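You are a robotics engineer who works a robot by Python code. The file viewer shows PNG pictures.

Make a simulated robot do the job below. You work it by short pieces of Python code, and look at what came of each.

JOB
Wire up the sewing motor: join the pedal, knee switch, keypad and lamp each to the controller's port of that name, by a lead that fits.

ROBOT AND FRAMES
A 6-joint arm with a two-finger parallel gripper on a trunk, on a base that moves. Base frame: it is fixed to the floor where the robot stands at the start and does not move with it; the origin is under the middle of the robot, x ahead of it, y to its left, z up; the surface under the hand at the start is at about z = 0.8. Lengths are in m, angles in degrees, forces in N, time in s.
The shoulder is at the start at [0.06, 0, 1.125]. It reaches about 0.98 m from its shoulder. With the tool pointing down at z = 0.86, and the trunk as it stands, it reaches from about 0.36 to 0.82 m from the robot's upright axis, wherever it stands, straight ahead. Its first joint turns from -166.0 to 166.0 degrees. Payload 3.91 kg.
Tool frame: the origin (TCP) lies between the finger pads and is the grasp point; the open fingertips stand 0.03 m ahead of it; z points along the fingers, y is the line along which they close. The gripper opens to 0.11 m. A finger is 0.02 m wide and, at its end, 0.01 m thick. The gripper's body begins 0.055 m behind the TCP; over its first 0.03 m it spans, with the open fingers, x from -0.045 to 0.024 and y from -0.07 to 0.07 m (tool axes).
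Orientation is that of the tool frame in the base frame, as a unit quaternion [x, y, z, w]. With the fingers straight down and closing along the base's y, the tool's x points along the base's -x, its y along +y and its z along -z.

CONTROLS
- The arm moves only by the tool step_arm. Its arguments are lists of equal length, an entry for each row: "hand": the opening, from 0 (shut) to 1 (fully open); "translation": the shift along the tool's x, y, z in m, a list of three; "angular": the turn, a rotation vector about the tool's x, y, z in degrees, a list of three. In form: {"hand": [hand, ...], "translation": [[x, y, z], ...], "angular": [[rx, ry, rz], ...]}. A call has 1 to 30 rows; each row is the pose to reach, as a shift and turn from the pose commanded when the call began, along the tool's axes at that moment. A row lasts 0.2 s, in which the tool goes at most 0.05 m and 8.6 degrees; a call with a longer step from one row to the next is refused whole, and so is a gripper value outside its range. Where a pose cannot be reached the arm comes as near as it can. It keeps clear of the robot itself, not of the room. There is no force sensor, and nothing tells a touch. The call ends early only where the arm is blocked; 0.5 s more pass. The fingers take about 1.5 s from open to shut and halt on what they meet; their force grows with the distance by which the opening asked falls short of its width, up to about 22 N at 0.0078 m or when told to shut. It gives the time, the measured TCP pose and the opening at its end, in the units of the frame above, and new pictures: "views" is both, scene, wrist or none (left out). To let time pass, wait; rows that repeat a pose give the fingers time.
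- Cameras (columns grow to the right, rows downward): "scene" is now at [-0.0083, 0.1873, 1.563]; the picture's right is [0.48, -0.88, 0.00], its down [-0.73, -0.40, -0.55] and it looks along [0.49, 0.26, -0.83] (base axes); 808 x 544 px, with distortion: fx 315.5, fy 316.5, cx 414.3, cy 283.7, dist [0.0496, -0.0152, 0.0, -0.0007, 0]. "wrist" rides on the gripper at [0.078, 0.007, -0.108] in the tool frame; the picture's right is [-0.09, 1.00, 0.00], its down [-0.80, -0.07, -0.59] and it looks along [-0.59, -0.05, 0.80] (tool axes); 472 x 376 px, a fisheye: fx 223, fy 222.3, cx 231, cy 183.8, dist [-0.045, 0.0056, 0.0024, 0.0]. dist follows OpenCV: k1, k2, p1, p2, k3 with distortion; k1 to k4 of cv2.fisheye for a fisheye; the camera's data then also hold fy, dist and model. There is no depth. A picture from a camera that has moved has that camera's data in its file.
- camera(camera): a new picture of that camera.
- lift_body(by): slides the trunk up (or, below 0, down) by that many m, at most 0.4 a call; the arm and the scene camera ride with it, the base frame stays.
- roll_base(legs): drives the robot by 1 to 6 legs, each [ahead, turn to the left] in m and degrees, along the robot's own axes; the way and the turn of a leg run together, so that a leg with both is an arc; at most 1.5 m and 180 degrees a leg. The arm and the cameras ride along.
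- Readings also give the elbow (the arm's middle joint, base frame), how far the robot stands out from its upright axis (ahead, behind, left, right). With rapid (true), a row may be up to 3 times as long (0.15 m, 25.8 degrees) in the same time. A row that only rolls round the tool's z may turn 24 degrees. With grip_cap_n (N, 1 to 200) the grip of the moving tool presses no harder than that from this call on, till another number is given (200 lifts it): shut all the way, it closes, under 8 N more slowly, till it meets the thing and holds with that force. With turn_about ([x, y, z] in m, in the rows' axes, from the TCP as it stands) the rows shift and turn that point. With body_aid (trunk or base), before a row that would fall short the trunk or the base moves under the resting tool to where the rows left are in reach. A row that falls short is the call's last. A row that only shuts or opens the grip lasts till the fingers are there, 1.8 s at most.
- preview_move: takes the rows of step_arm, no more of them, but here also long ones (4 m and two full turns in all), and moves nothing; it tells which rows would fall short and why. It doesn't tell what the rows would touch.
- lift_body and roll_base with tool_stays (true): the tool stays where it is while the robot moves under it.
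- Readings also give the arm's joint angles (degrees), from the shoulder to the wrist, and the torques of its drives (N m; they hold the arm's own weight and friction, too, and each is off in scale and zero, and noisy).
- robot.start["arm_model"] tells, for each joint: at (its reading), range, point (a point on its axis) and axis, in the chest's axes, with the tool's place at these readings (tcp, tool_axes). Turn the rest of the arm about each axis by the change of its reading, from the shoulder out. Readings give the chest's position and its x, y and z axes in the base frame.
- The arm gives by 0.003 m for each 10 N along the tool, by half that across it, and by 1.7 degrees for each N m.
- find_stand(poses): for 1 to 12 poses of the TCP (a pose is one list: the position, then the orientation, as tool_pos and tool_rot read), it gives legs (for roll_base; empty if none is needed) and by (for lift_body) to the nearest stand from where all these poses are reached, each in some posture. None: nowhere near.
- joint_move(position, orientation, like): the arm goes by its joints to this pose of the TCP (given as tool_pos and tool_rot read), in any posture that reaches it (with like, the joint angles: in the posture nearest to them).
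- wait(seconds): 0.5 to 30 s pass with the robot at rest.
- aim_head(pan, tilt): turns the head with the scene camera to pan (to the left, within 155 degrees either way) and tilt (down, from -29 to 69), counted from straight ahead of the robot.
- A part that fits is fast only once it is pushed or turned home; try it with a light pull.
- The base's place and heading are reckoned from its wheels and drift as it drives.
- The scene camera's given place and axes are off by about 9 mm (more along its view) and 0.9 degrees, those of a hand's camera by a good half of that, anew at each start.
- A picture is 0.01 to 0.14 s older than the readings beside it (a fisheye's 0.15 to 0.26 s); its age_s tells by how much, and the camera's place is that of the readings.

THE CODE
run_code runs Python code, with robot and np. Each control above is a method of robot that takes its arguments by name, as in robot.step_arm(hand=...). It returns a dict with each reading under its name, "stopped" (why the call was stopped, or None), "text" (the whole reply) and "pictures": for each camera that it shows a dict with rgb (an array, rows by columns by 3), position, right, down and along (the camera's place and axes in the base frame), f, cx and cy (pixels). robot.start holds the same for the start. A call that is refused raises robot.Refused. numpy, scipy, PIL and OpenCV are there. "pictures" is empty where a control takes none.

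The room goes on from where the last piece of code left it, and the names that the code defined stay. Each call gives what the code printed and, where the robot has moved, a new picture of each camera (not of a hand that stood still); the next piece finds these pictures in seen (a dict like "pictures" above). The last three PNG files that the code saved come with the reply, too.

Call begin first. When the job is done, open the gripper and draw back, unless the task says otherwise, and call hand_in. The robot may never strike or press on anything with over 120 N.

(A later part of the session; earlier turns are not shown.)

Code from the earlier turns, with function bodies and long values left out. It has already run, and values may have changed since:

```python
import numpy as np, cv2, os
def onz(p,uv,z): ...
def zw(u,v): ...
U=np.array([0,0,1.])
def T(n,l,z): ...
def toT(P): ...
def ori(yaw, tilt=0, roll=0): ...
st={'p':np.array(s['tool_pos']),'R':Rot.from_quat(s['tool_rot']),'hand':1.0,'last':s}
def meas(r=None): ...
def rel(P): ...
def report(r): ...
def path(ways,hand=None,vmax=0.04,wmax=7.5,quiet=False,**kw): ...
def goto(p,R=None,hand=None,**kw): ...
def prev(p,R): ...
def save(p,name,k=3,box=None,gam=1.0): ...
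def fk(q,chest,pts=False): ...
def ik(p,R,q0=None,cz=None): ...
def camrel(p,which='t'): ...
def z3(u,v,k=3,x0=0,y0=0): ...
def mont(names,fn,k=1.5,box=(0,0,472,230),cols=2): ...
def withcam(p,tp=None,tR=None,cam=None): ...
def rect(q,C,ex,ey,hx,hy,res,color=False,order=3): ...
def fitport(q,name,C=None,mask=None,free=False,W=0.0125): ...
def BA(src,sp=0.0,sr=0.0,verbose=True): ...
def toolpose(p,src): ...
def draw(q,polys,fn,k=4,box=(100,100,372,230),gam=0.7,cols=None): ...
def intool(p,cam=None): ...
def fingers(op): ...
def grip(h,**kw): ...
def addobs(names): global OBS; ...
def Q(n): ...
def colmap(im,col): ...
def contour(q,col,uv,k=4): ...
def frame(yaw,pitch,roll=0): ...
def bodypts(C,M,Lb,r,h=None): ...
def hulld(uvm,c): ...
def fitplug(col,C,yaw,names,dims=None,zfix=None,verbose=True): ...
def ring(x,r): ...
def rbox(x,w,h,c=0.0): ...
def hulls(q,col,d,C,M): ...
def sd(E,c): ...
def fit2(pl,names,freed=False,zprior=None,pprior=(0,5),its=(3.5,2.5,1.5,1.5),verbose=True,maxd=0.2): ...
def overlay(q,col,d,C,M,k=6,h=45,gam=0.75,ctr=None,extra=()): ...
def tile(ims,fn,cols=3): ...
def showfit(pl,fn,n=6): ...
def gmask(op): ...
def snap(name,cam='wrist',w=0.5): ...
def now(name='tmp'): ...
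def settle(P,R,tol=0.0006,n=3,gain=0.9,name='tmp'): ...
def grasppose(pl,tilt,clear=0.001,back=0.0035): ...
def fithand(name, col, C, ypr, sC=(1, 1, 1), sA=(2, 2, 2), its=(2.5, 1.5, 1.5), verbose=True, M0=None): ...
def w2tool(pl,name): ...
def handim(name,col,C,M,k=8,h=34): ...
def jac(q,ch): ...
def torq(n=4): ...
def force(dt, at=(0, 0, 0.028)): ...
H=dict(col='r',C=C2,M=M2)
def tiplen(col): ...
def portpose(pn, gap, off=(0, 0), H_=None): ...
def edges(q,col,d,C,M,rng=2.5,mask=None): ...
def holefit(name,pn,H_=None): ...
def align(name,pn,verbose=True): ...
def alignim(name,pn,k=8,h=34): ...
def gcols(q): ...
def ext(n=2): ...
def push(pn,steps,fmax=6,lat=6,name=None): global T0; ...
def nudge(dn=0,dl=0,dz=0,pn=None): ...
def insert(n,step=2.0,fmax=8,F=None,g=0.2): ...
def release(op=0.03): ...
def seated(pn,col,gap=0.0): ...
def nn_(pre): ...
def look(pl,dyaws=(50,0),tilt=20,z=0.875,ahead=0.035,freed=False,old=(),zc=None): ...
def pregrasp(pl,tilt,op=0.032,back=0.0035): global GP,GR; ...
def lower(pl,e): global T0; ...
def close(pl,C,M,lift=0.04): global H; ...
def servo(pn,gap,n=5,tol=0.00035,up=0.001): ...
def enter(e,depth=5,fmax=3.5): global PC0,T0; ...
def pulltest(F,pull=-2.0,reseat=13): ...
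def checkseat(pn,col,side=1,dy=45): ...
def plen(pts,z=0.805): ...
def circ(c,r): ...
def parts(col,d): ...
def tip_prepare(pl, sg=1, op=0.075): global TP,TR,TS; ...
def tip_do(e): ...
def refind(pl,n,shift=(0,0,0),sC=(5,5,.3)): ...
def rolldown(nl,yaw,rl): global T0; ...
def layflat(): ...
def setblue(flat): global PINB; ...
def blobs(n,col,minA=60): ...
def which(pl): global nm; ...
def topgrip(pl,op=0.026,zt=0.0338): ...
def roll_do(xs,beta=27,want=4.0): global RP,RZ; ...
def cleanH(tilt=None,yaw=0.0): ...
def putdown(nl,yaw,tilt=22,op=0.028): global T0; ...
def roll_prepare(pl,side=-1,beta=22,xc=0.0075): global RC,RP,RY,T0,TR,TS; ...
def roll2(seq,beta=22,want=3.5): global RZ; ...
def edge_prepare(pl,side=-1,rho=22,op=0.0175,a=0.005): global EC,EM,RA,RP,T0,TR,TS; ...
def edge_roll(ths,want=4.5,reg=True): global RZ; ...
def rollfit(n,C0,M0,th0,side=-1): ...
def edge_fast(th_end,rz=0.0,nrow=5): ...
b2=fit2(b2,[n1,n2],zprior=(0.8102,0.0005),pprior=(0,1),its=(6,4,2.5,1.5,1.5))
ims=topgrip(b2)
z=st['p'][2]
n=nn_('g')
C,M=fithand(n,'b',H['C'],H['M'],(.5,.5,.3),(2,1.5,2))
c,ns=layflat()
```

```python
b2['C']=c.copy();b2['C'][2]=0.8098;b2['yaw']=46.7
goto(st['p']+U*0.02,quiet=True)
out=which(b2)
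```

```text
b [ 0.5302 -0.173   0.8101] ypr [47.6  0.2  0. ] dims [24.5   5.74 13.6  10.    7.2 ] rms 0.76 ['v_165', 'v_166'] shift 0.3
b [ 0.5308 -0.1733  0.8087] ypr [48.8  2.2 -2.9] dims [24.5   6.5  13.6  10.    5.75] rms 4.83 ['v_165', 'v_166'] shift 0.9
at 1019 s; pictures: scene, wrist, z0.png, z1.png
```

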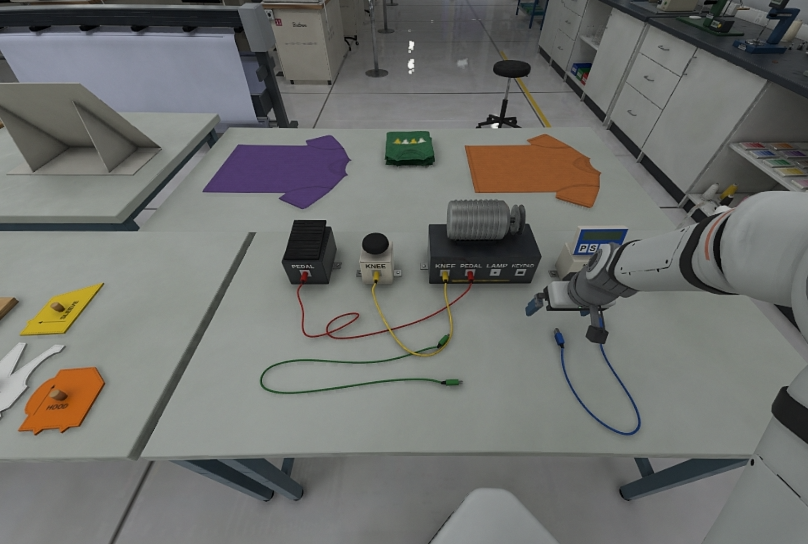

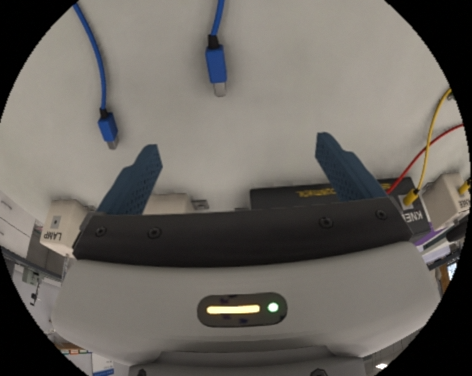

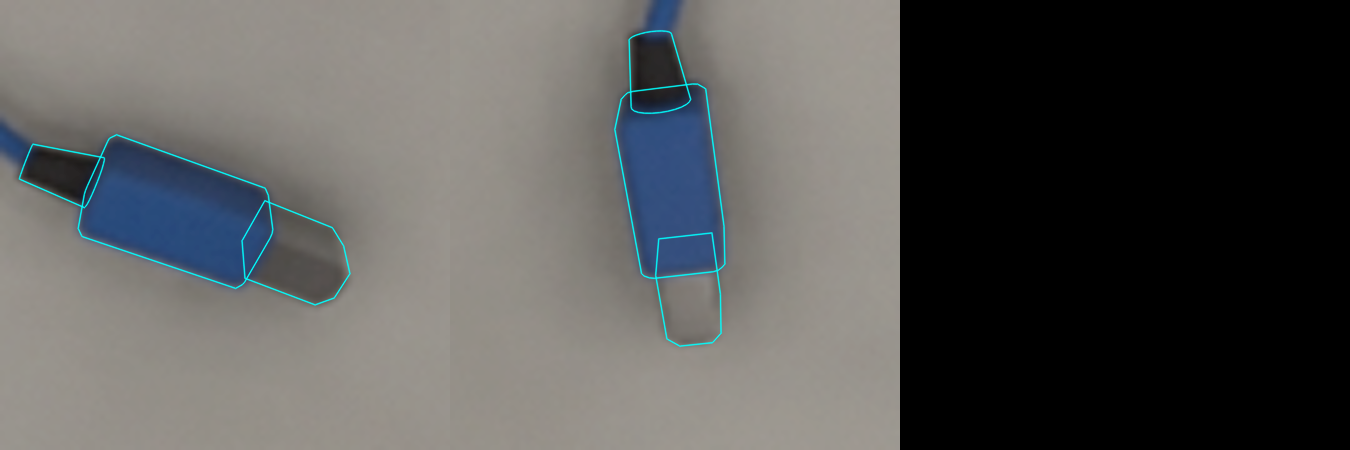

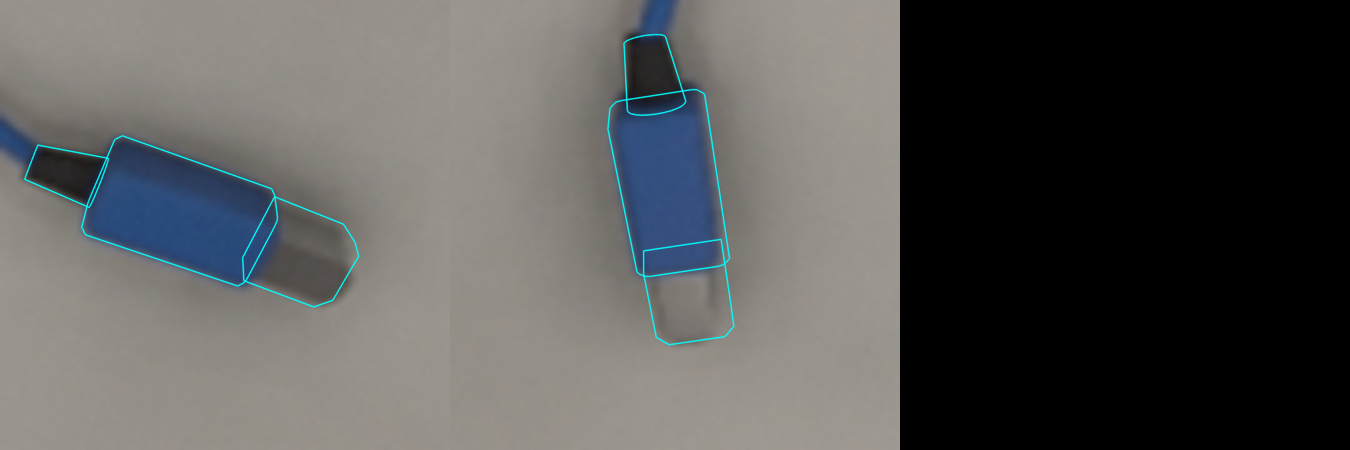

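```python
setblue(0);b2=out[0];b2['pitch']=0;b2['roll']=0
ims=topgrip(b2,zt=0.024); tile(ims,'z.png',3)
q=None
for P,R in [(T(0.50,-0.19,0.95),ori(46.7,0)),(T(0.47,-0.22,1.05),ori(46.7,0)),(T(0.47,-0.24,1.15),ori(46.7,0)),(T(0.47,-0.24,1.25),ori(46.7,0))]:
    q,e=ik(P,R,q);print(q,e)
```

```text
[ 0.6 -1.1 33.6]
inhand g_167 C [ 0.3 -0.4 33.2] axis yaw -0.2 tilt -0.1 delta [ 0.35  0.71  0.4  -0.42  0.02 -0.72] n [69, 22, 19] rms 0.9
corr [-0.3 -0.4 -0.8]
inhand g_168 C [-0.  -0.2 23.6] axis yaw -0.3 tilt -0.1 delta [ 1.51  0.77 -0.34 -0.54  0.06 -0.44] n [62, 20, 23] rms 0.94
opening 0.0111
inhand g_169 C [-0.1 -0.1 23.9] axis yaw -0.2 tilt -1.4 delta [ 0.11 -0.06 -0.23  0.06  1.28  1.25] n [10, 20, 21] rms 1.05
opening 0.0111
inhand g_170 C [-0.   0.1 24.1] axis yaw 0.0 tilt -2.5 delta [-0.15  0.13 -0.19  0.27  1.13 -0.58] n [11, 21, 29] rms 0.98
[-29.  18.   0. 108.   0.  54. -18.] 0.0
[-24.  10.   0. 103.   0.  67. -22.] 0.0
[-22.   9.   0.  88.   0.  83. -25.] 0.0
[-22.  11.   0.  71.   0.  99. -25.] 0.0
at 1027 s; pictures: scene, wrist, z.png
```

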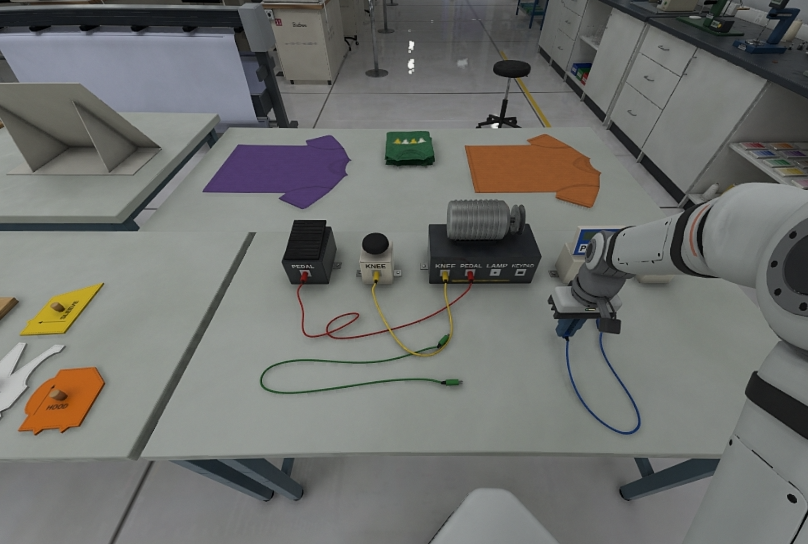

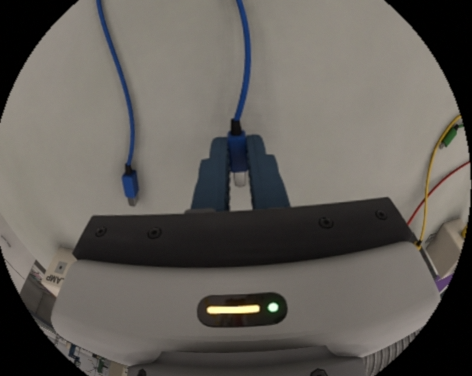

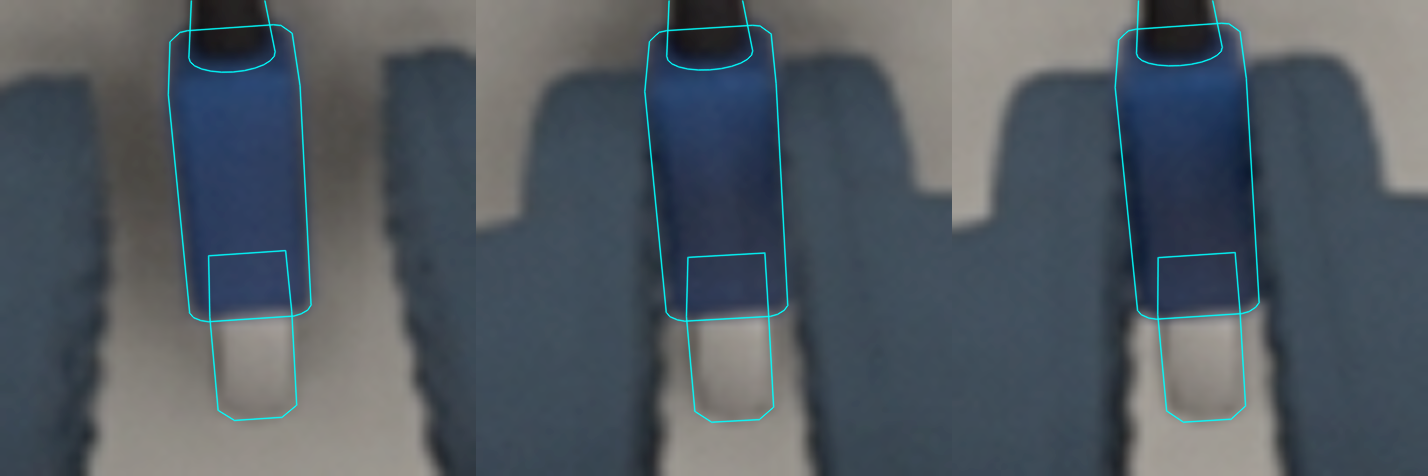

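```python
cleanH(0,0)
def hold(Pc,R,**kw):
    kw.setdefault('quiet',True);return goto(Pc-R.apply(H['C']),R,**kw)
Pc=T(0.53,-0.17,0.93);ns=[]
q=None
for rl in (0,-30,-60,-90,-110):
    R=ori(46.7,0,rl);q,e=ik(Pc-R.apply(H['C']),R,q);print(rl,q,e, toT(fk(q,np.array(st['last']['chest position']),True)[2][5]))
for rl in (0,-45,-90):
    hold(Pc,ori(46.7,0,rl),vmax=0.02,wmax=5);n=nn_('t');snap(n);ns.append(n)
mont(ns,'z.png',k=2,box=(0,0,472,230),cols=2)
```

```text
0 [-32.  21.   0. 103.   0.  56. -14.] 0.0 [ 0.5316 -0.1723  1.1605]
-30 [-45.  21.   0. 108. -37.  56.  21.] 0.0 [ 0.5315 -0.0583  1.1326]
-60 [-55.  29.   0. 111. -64.  72.  49.] 0.0 [0.5304 0.0275 1.0485]
-90 [-59.  43.   0. 110. -79.  95.  64.] 0.0 [0.5324 0.0632 0.9304]
-110 [-57.  53.   0. 108. -87. 112.  70.] 0.0 [0.5322 0.0453 0.8492]
at 1034 s; pictures: scene, wrist, z.png
```

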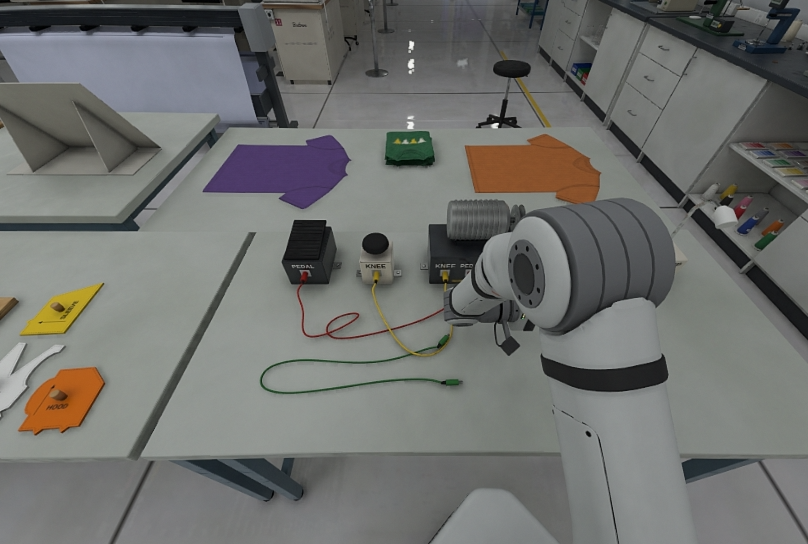

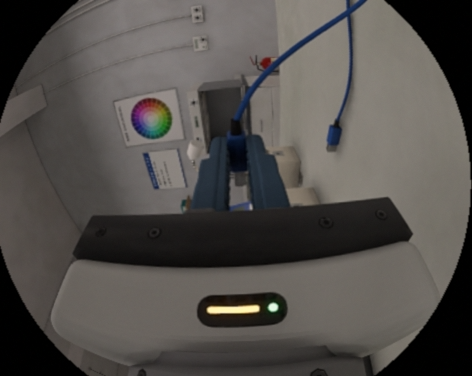

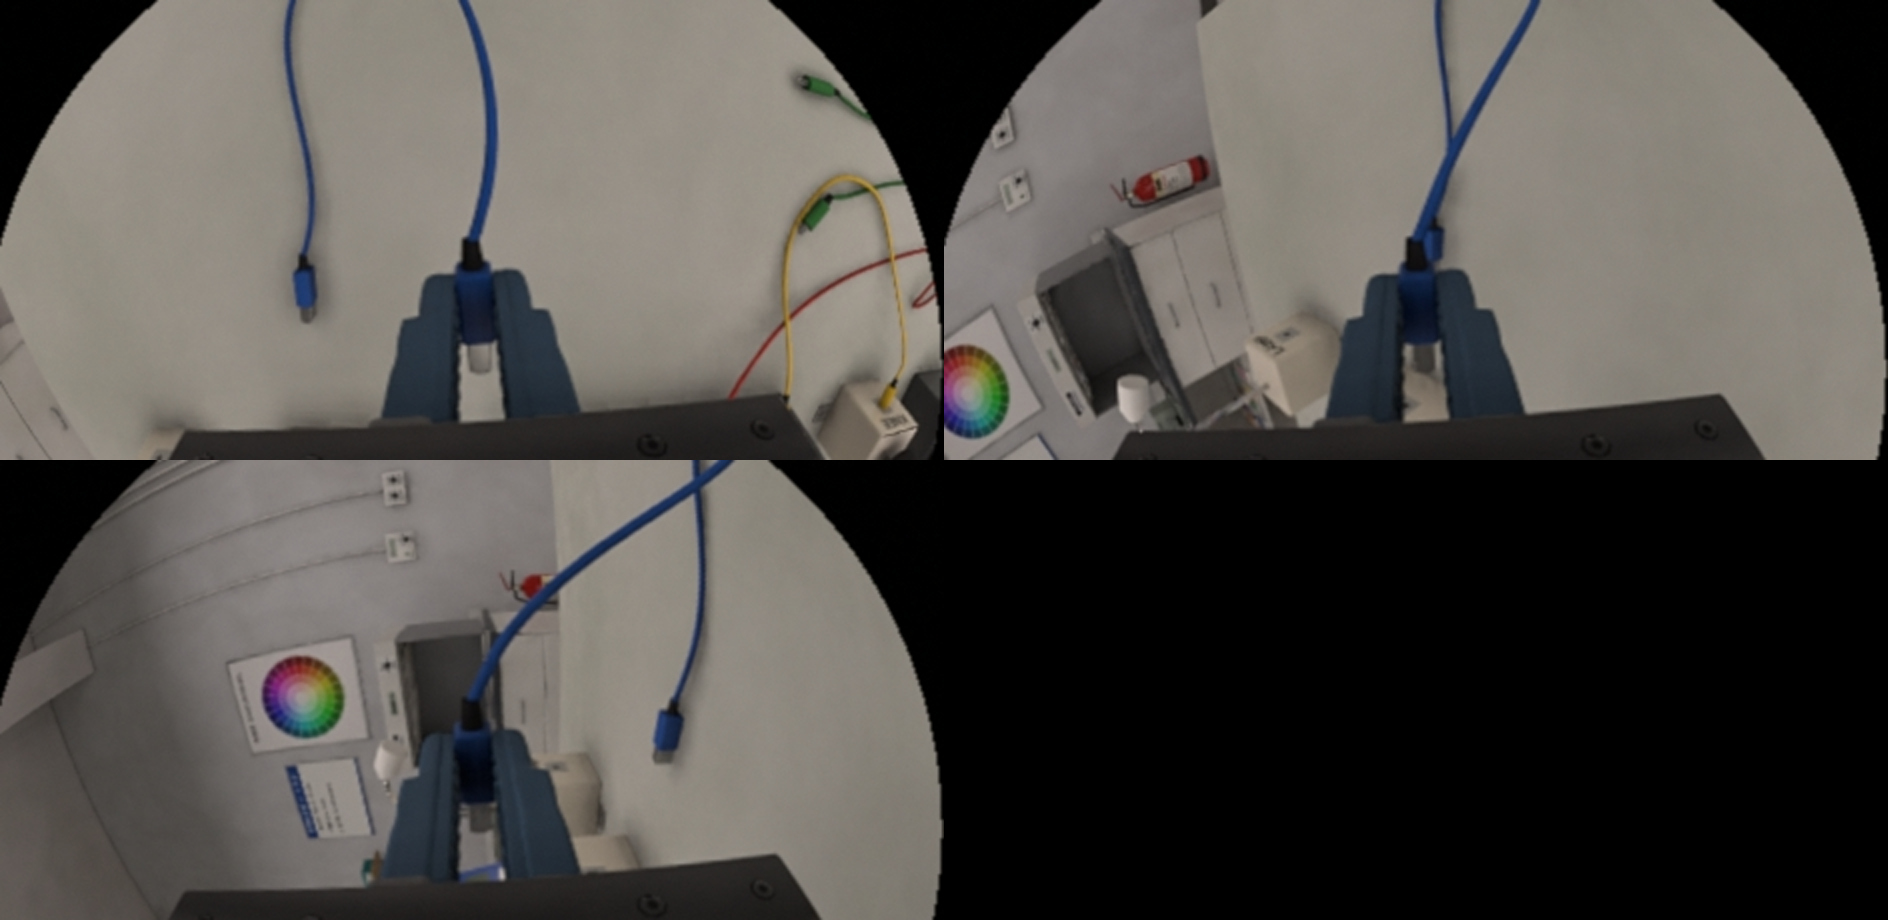

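```python
hold(Pc,ori(46.7,0,0),vmax=0.02,wmax=5)
ims=[]
for Pc in (T(0.52,-0.18,1.02),T(0.50,-0.20,1.10),T(0.49,-0.21,1.17)):
    hold(Pc,ori(46.7,0,0),vmax=0.015);n=nn_('s');p=snap(n,'scene');ims.append(cv2.resize(p['rgb'][180:480,480:760],None,fx=2.2,fy=2.2,interpolation=cv2.INTER_CUBIC))
tile(ims,'z.png',3)
```

```text
at 1045 s; pictures: scene, wrist, z.png
```

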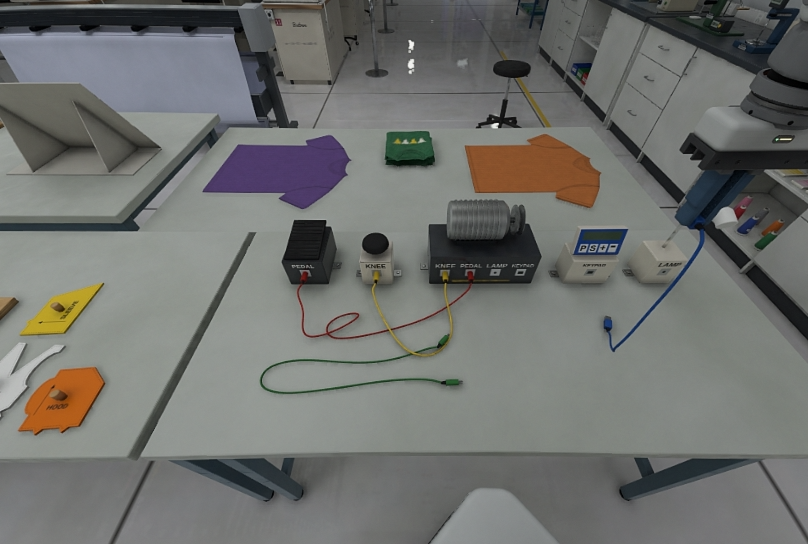

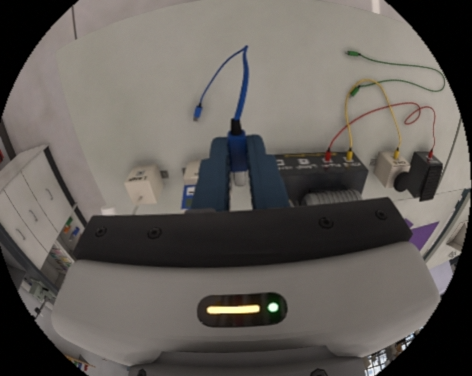

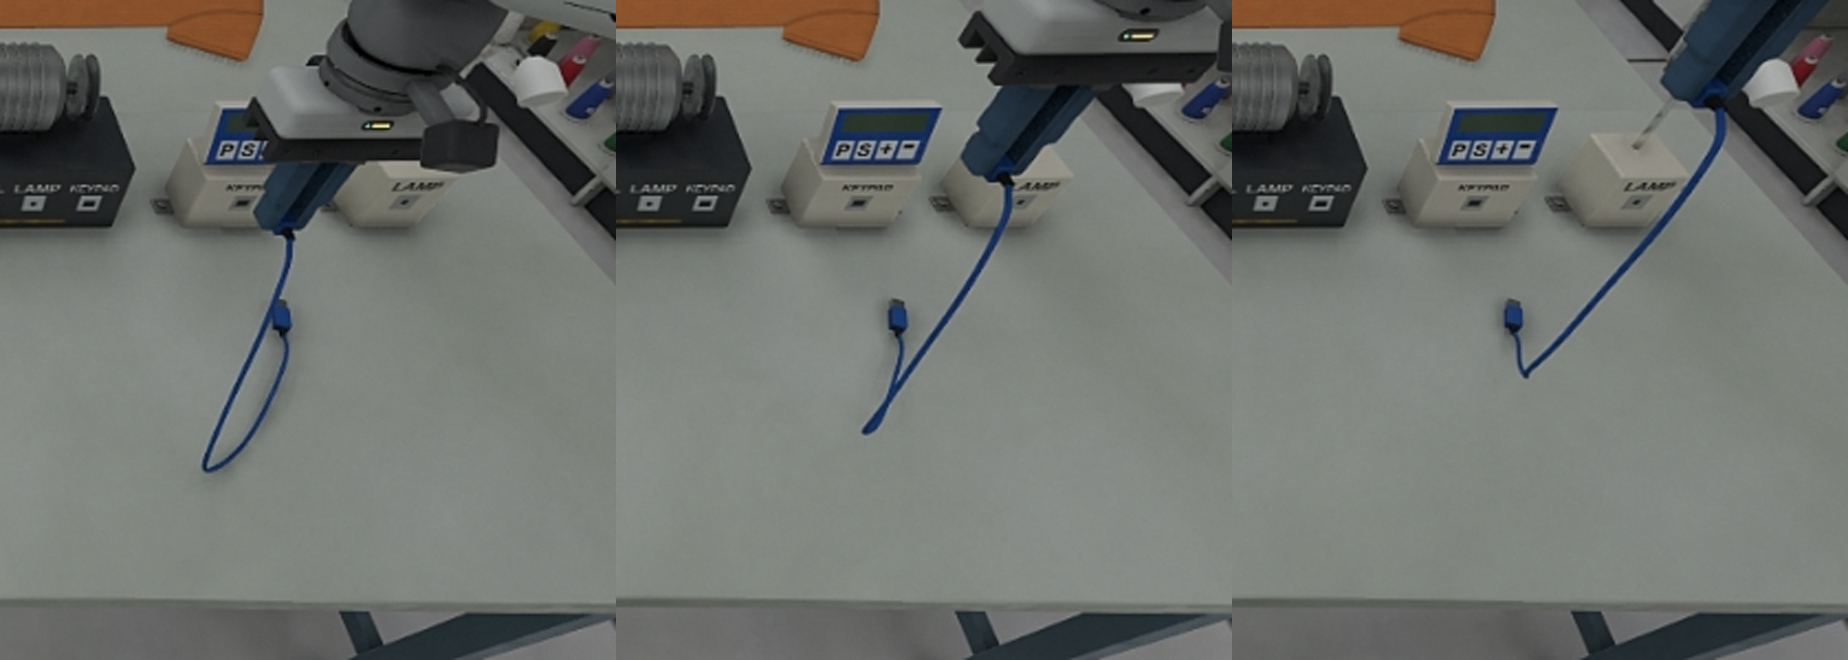

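```python
HL=T(0.435,-0.22,1.17)
def tw(psi,z=1.17):
    R=ori(46.7+psi,0,0);d=frame(46.7+psi,0)[:,0];P=HL+d*0.055;P[2]=z;return P-R.apply(H['C']),R
ims=[];psi0=0
for psi in (-40,-80,-110,-140,-165):
    path([tw(a) for a in np.linspace(psi0,psi,4)[1:]],vmax=0.012,wmax=5,quiet=True);psi0=psi
    n=nn_('s');p=snap(n,'scene');ims.append(cv2.resize(p['rgb'][290:390,560:660],None,fx=5,fy=5,interpolation=cv2.INTER_CUBIC))
print(st['last']['joint angles'])
tile(ims,'z.png',3)
```

```text
[-18.0, -2.7, 0.0, 95.0, -0.2, 87.6, 136.3]
at 1056 s; pictures: scene, wrist, z.png
```

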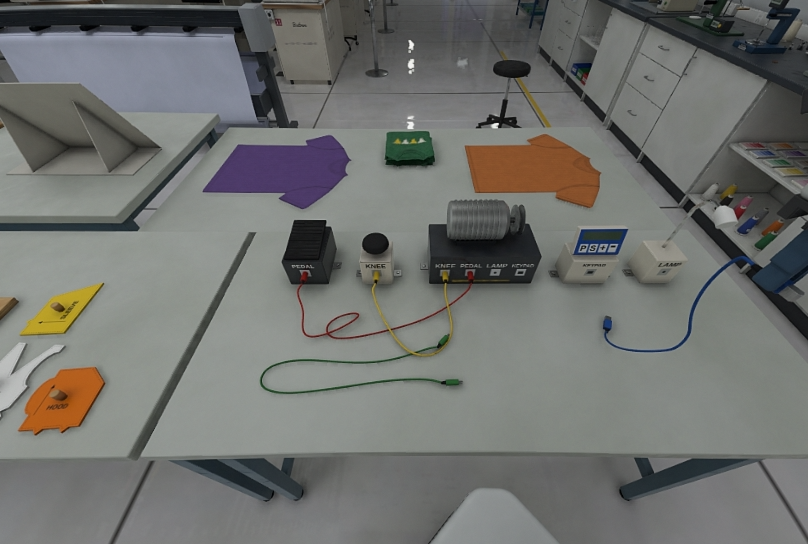

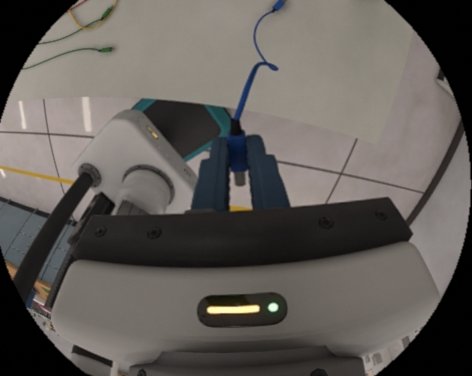

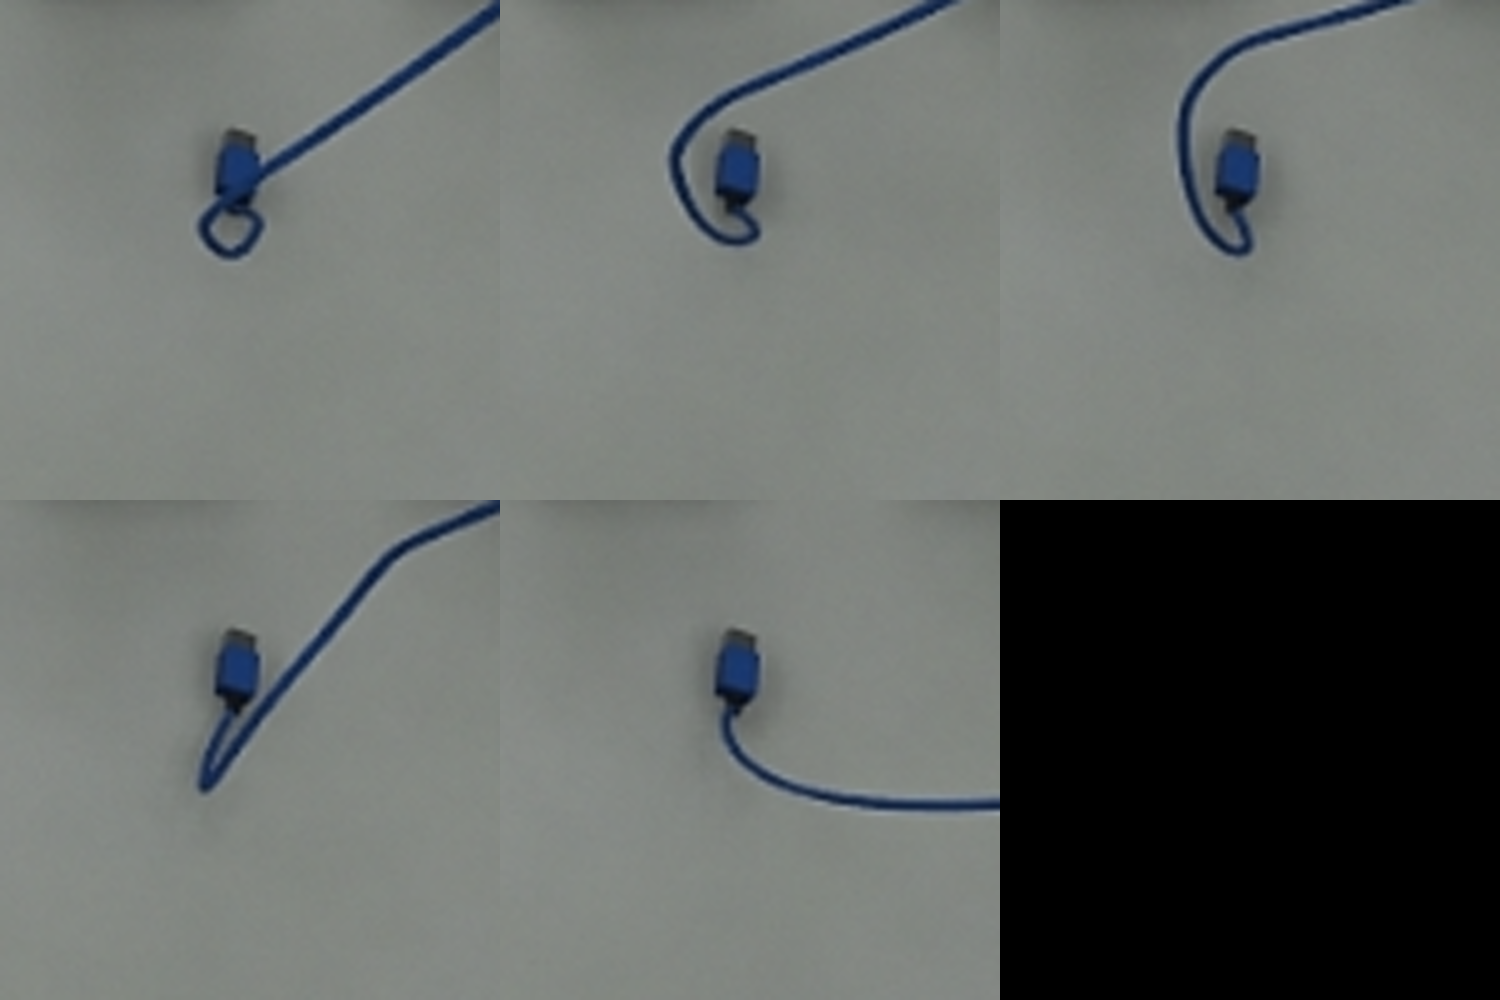

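```python
ims=[]
for psi in (-180,-195):
    path([tw(a) for a in np.linspace(psi0,psi,3)[1:]],vmax=0.012,wmax=5,quiet=True);psi0=psi
    n=nn_('s');p=snap(n,'scene');ims.append(cv2.resize(p['rgb'][290:390,560:660],None,fx=5,fy=5,interpolation=cv2.INTER_CUBIC))
print(st['last']['joint angles'])
tile(ims,'z.png',2)
```

```text
[-21.6, -4.4, 0.0, 96.9, -0.1, 87.6, 169.8]
at 1060 s; pictures: scene, wrist, z.png
```

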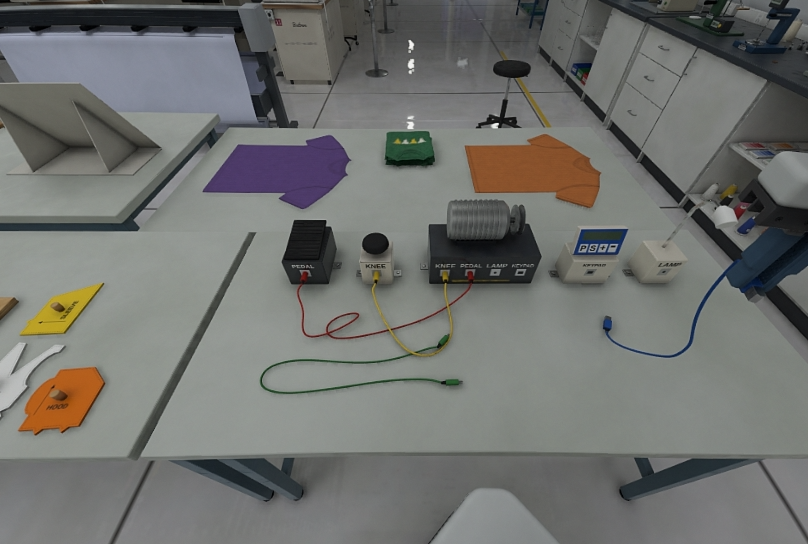

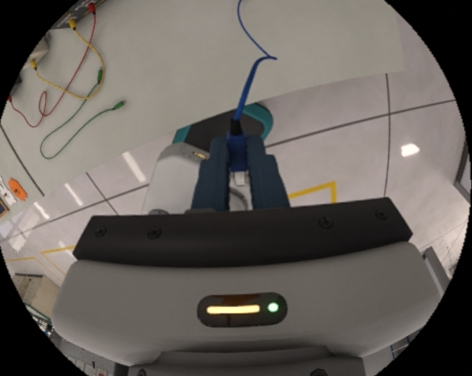

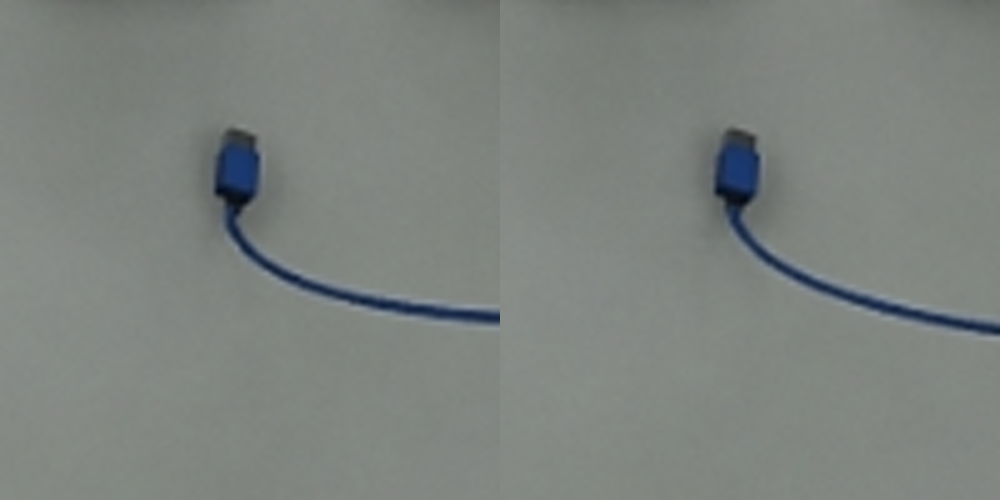

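```python
path([tw(a) for a in np.linspace(psi0,0,14)[1:]],vmax=0.012,wmax=6,quiet=True);psi0=0
def hp(n,l,z,tilt=45,yaw=46.7,roll=0):
    R=ori(yaw,tilt,roll);return T(n,l,z)-R.apply(H['C']),R
q=None
for a in [(0.53,-0.23,1.17,20),(0.57,-0.26,1.22,45),(0.58,-0.26,1.30,45)]:
    q,e=ik(*hp(*a),q);print(q,e)
ims=[]
for a in [(0.53,-0.23,1.18,20),(0.57,-0.26,1.22,45),(0.58,-0.26,1.25,45),(0.585,-0.26,1.275,45)]:
    goto(*hp(*a),vmax=0.008,wmax=4,quiet=True)
    n=nn_('s');p=snap(n,'scene');ims.append(cv2.resize(p['rgb'][260:380,560:680],None,fx=4,fy=4,interpolation=cv2.INTER_CUBIC))
tile(ims,'z.png',4)
```

```text
[-22.   6.   0.  87.   9.  68. -26.] 0.0
[-16.   2.   0.  92.  29.  48. -43.] 0.0
[-17.   5.   0.  76.  24.  60. -35.] 0.0
at 1076 s; pictures: scene, wrist, z.png
```

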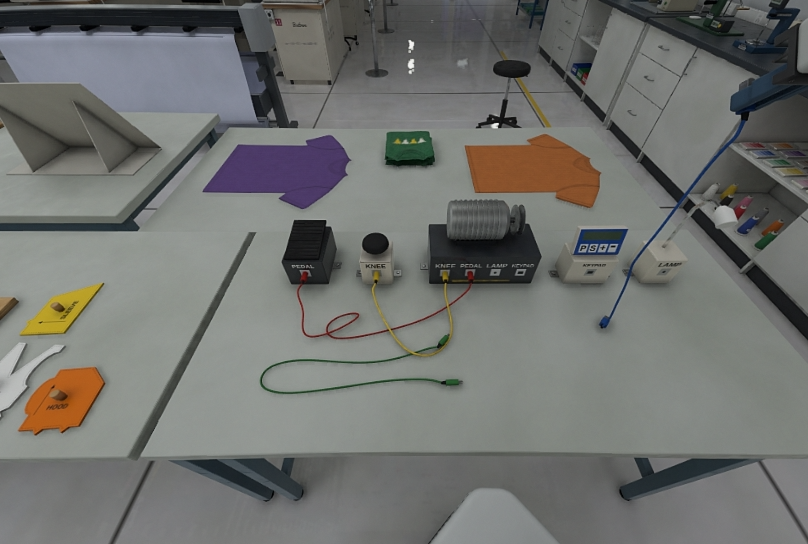

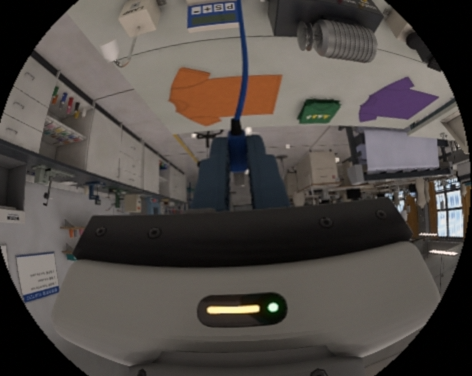

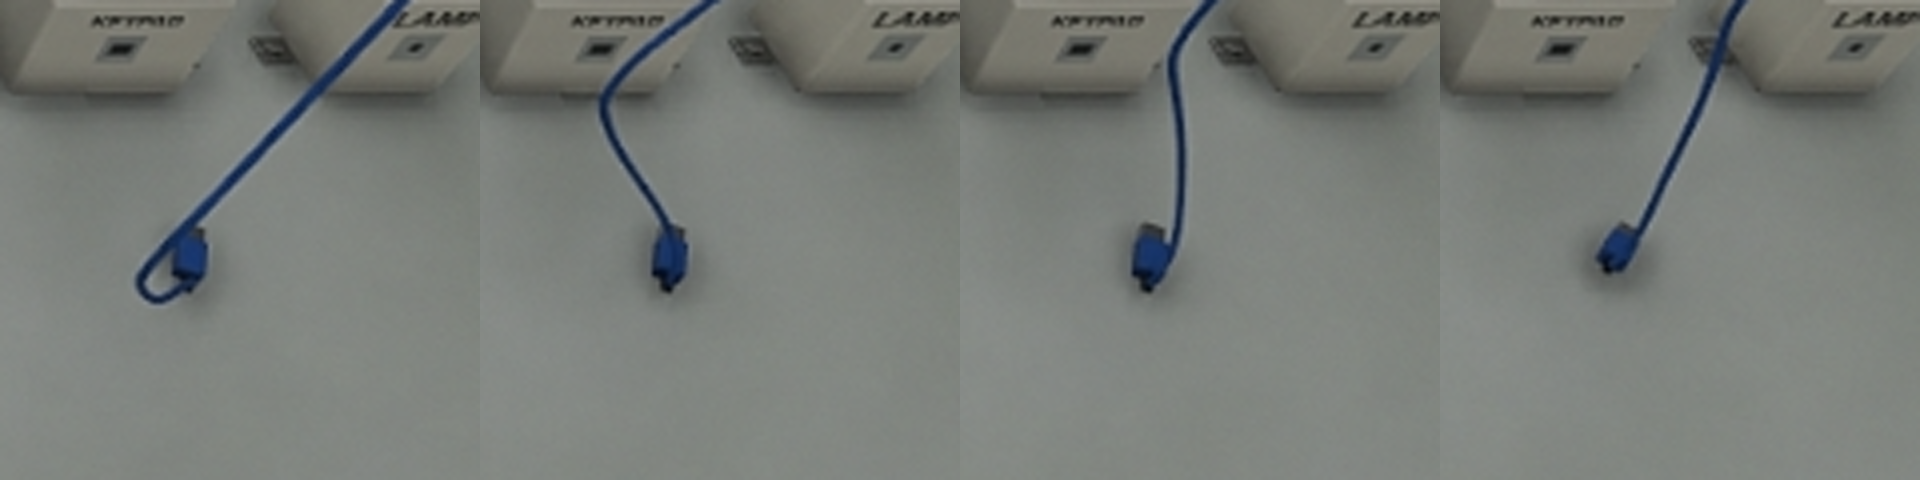

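```python
ims=[]
def shot():
    n=nn_('s');p=snap(n,'scene');ims.append(cv2.resize(p['rgb'][280:360,560:640],None,fx=6,fy=6,interpolation=cv2.INTER_CUBIC))
for a in [(0.60,-0.27,1.288,45),(0.605,-0.275,1.30,45),(0.605,-0.275,1.31,45)]:
    goto(*hp(*a),vmax=0.003,wmax=4,quiet=True);robot.wait(seconds=1.0);shot()
tile(ims,'z.png',3)
```

```text
at 1085 s; pictures: scene, wrist, z.png
```

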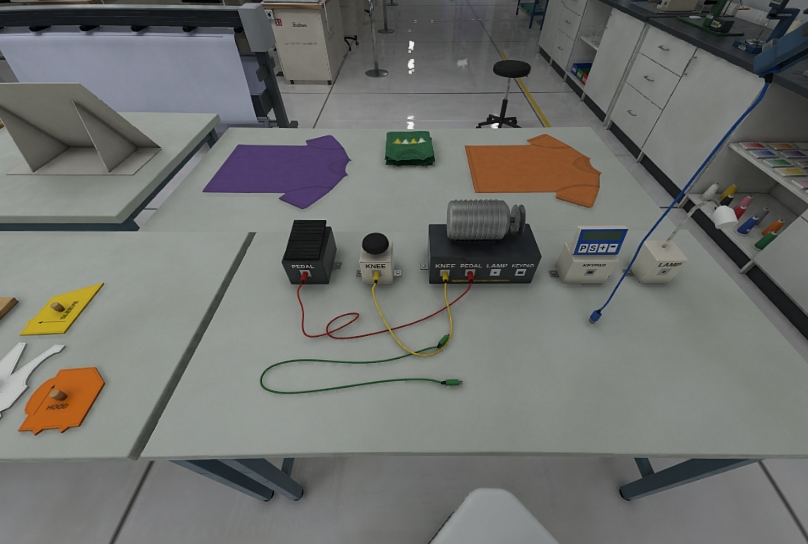

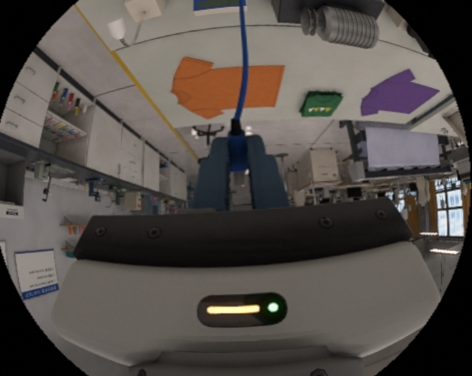

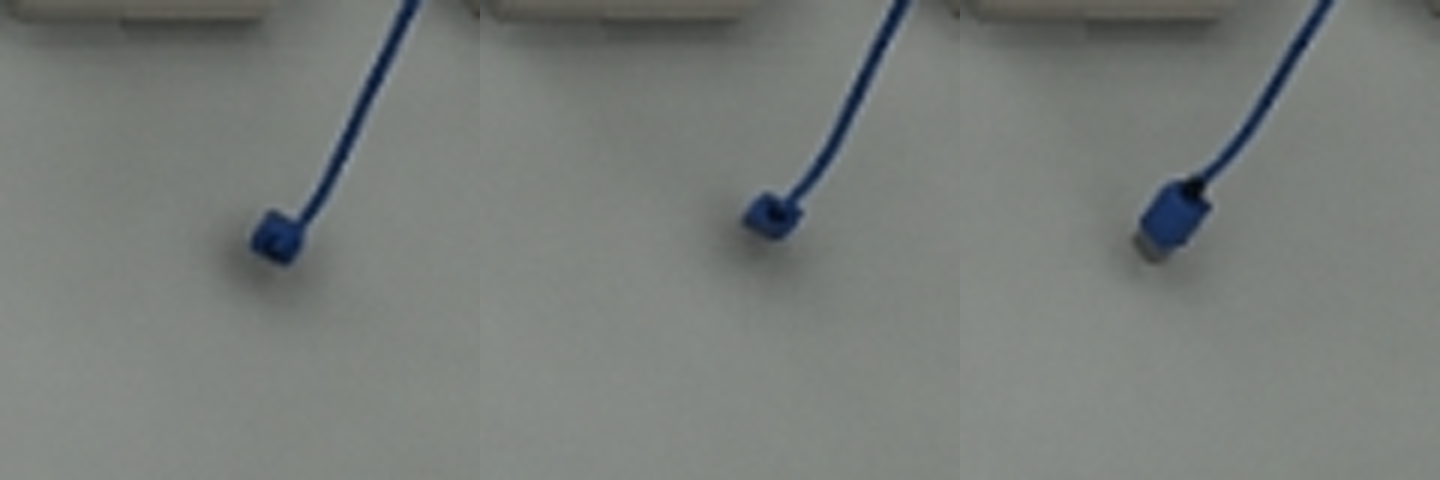

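```python
ims=[];robot.wait(seconds=3.0);shot()
d=np.array([np.cos(np.radians(70)),np.sin(np.radians(70))])
for s,z in [(0.0,1.300),(0.03,1.298),(0.06,1.290),(0.08,1.272),(0.10,1.25)]:
    goto(*hp(0.595+d[0]*s,-0.275+d[1]*s,z),vmax=0.004,wmax=4,quiet=True);shot()
tile(ims,'z.png',3)
```

```text
at 1100 s; pictures: scene, wrist, z.png
```

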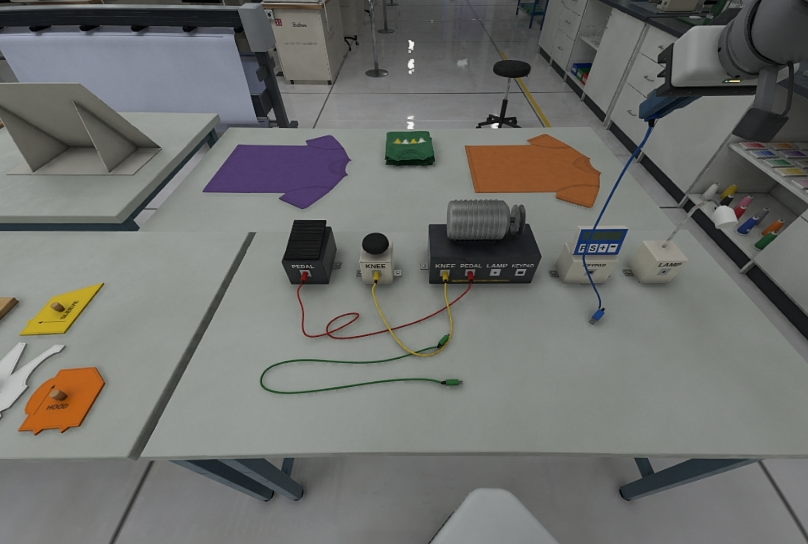

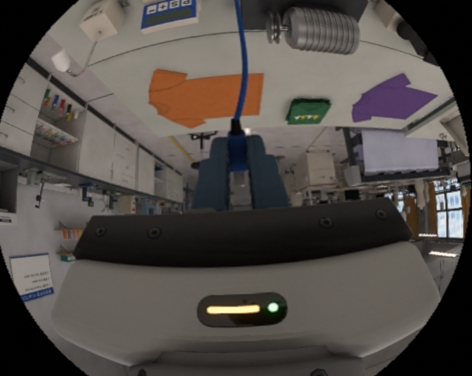

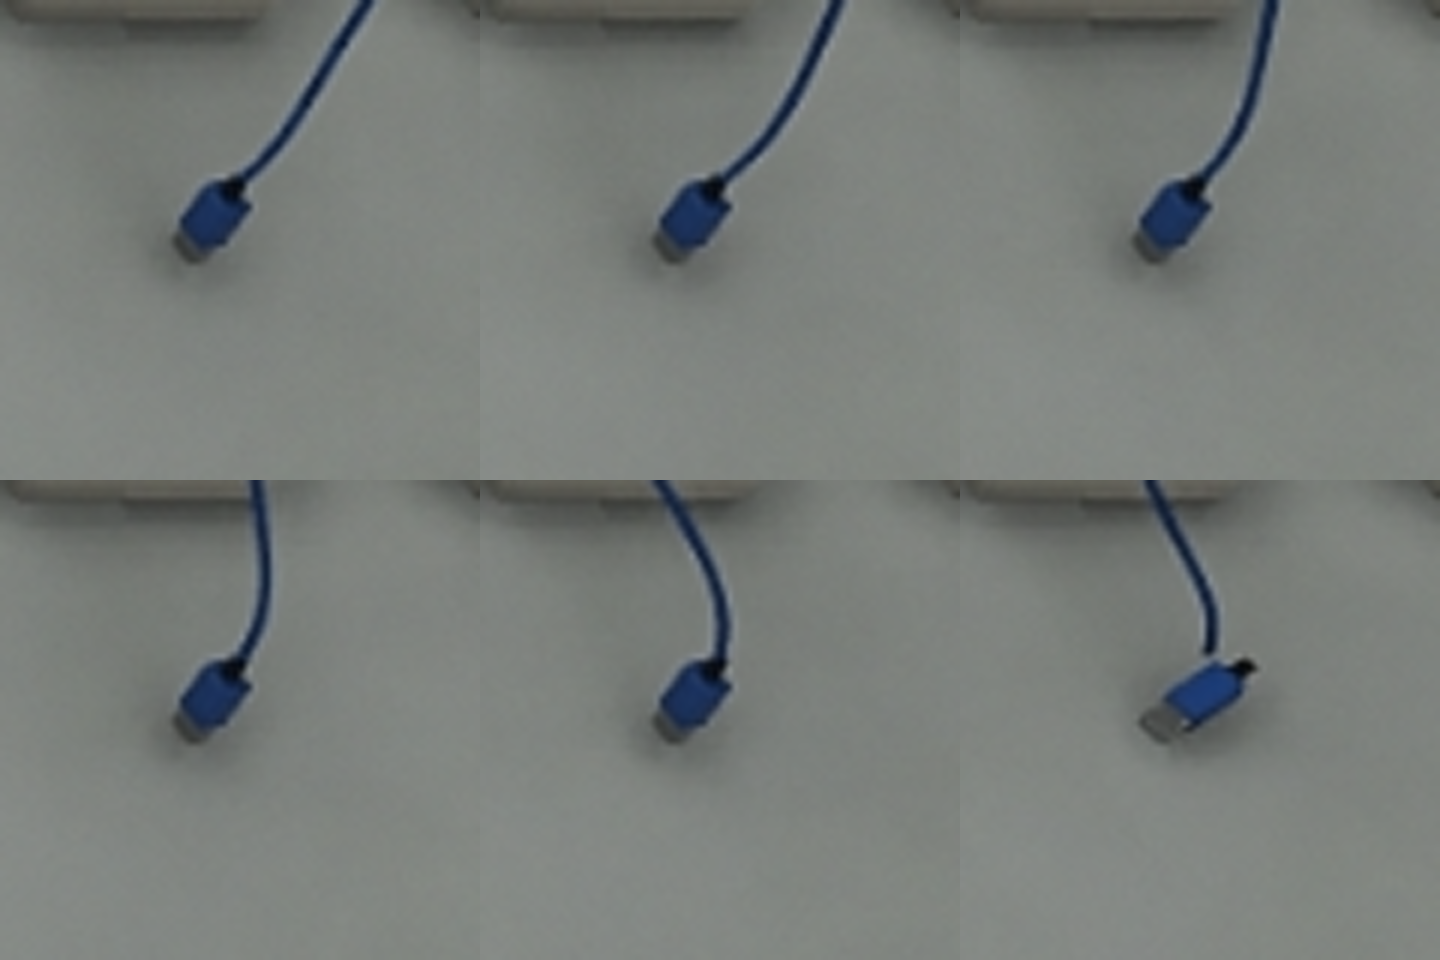

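```python
ims=[];shot();robot.wait(seconds=2.0);shot();tile(ims,'z.png',2)
```

```text
at 1104 s; pictures: scene, wrist, z.png
```

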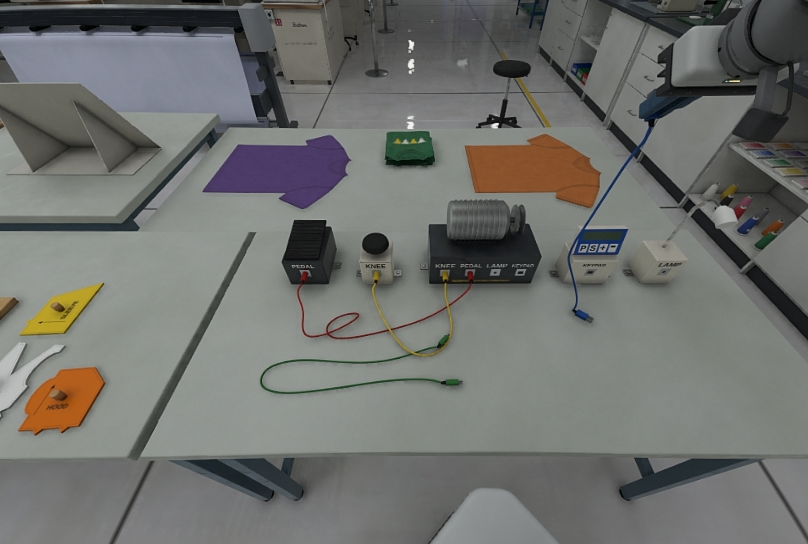

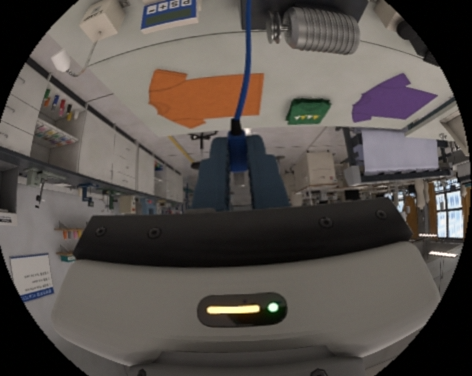

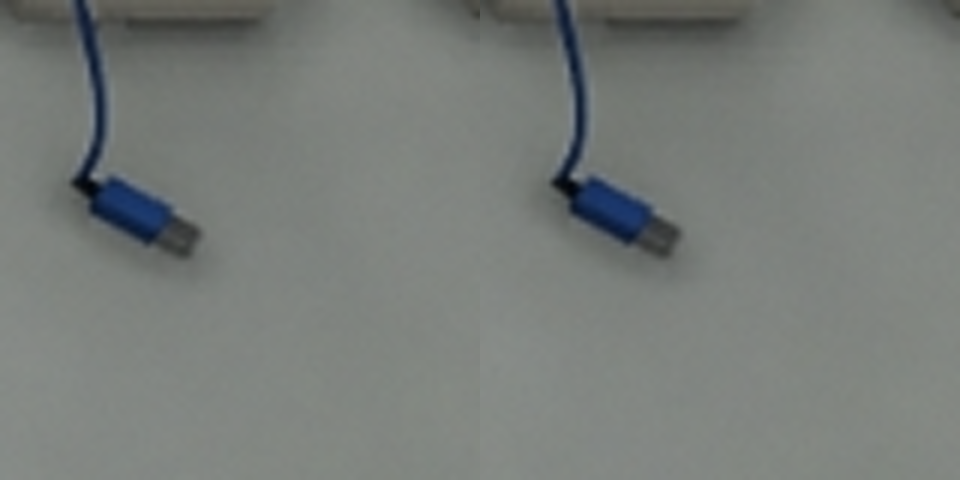

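```python
path([hp(0.62,-0.13,1.18,30),hp(0.55,-0.09,1.10,15),hp(0.47,-0.10,1.02,0),hp(0.47,-0.14,0.95,0),hp(0.53,-0.17,0.90,0)],vmax=0.012,wmax=5)
n=nn_('v');p=snap(n);na=[n]
print([toT(onz(Q(n),u,0.809)[0]) for u in blobs(n,'b')])
goto(*hp(0.57,-0.19,0.865,5),vmax=0.01,quiet=True);n=nn_('v');p=snap(n);na.append(n)
mont(na,'z.png',k=3,box=(60,60,360,230),cols=2)
```

```text
t 1112.8 T [ 0.5308 -0.1687  0.9228] err mm [ 0.8  1.3 -1.3] rot [-0.21  0.09  0.07] open 0.0111 J [-32.5, 23.3, 0.0, 105.2, -0.3, 51.6, -14.1] stop None
[array([ 0.571 , -0.1709,  0.809 ]), array([ 0.5979, -0.246 ,  0.809 ])]
at 1115 s; pictures: scene, wrist, z.png
```

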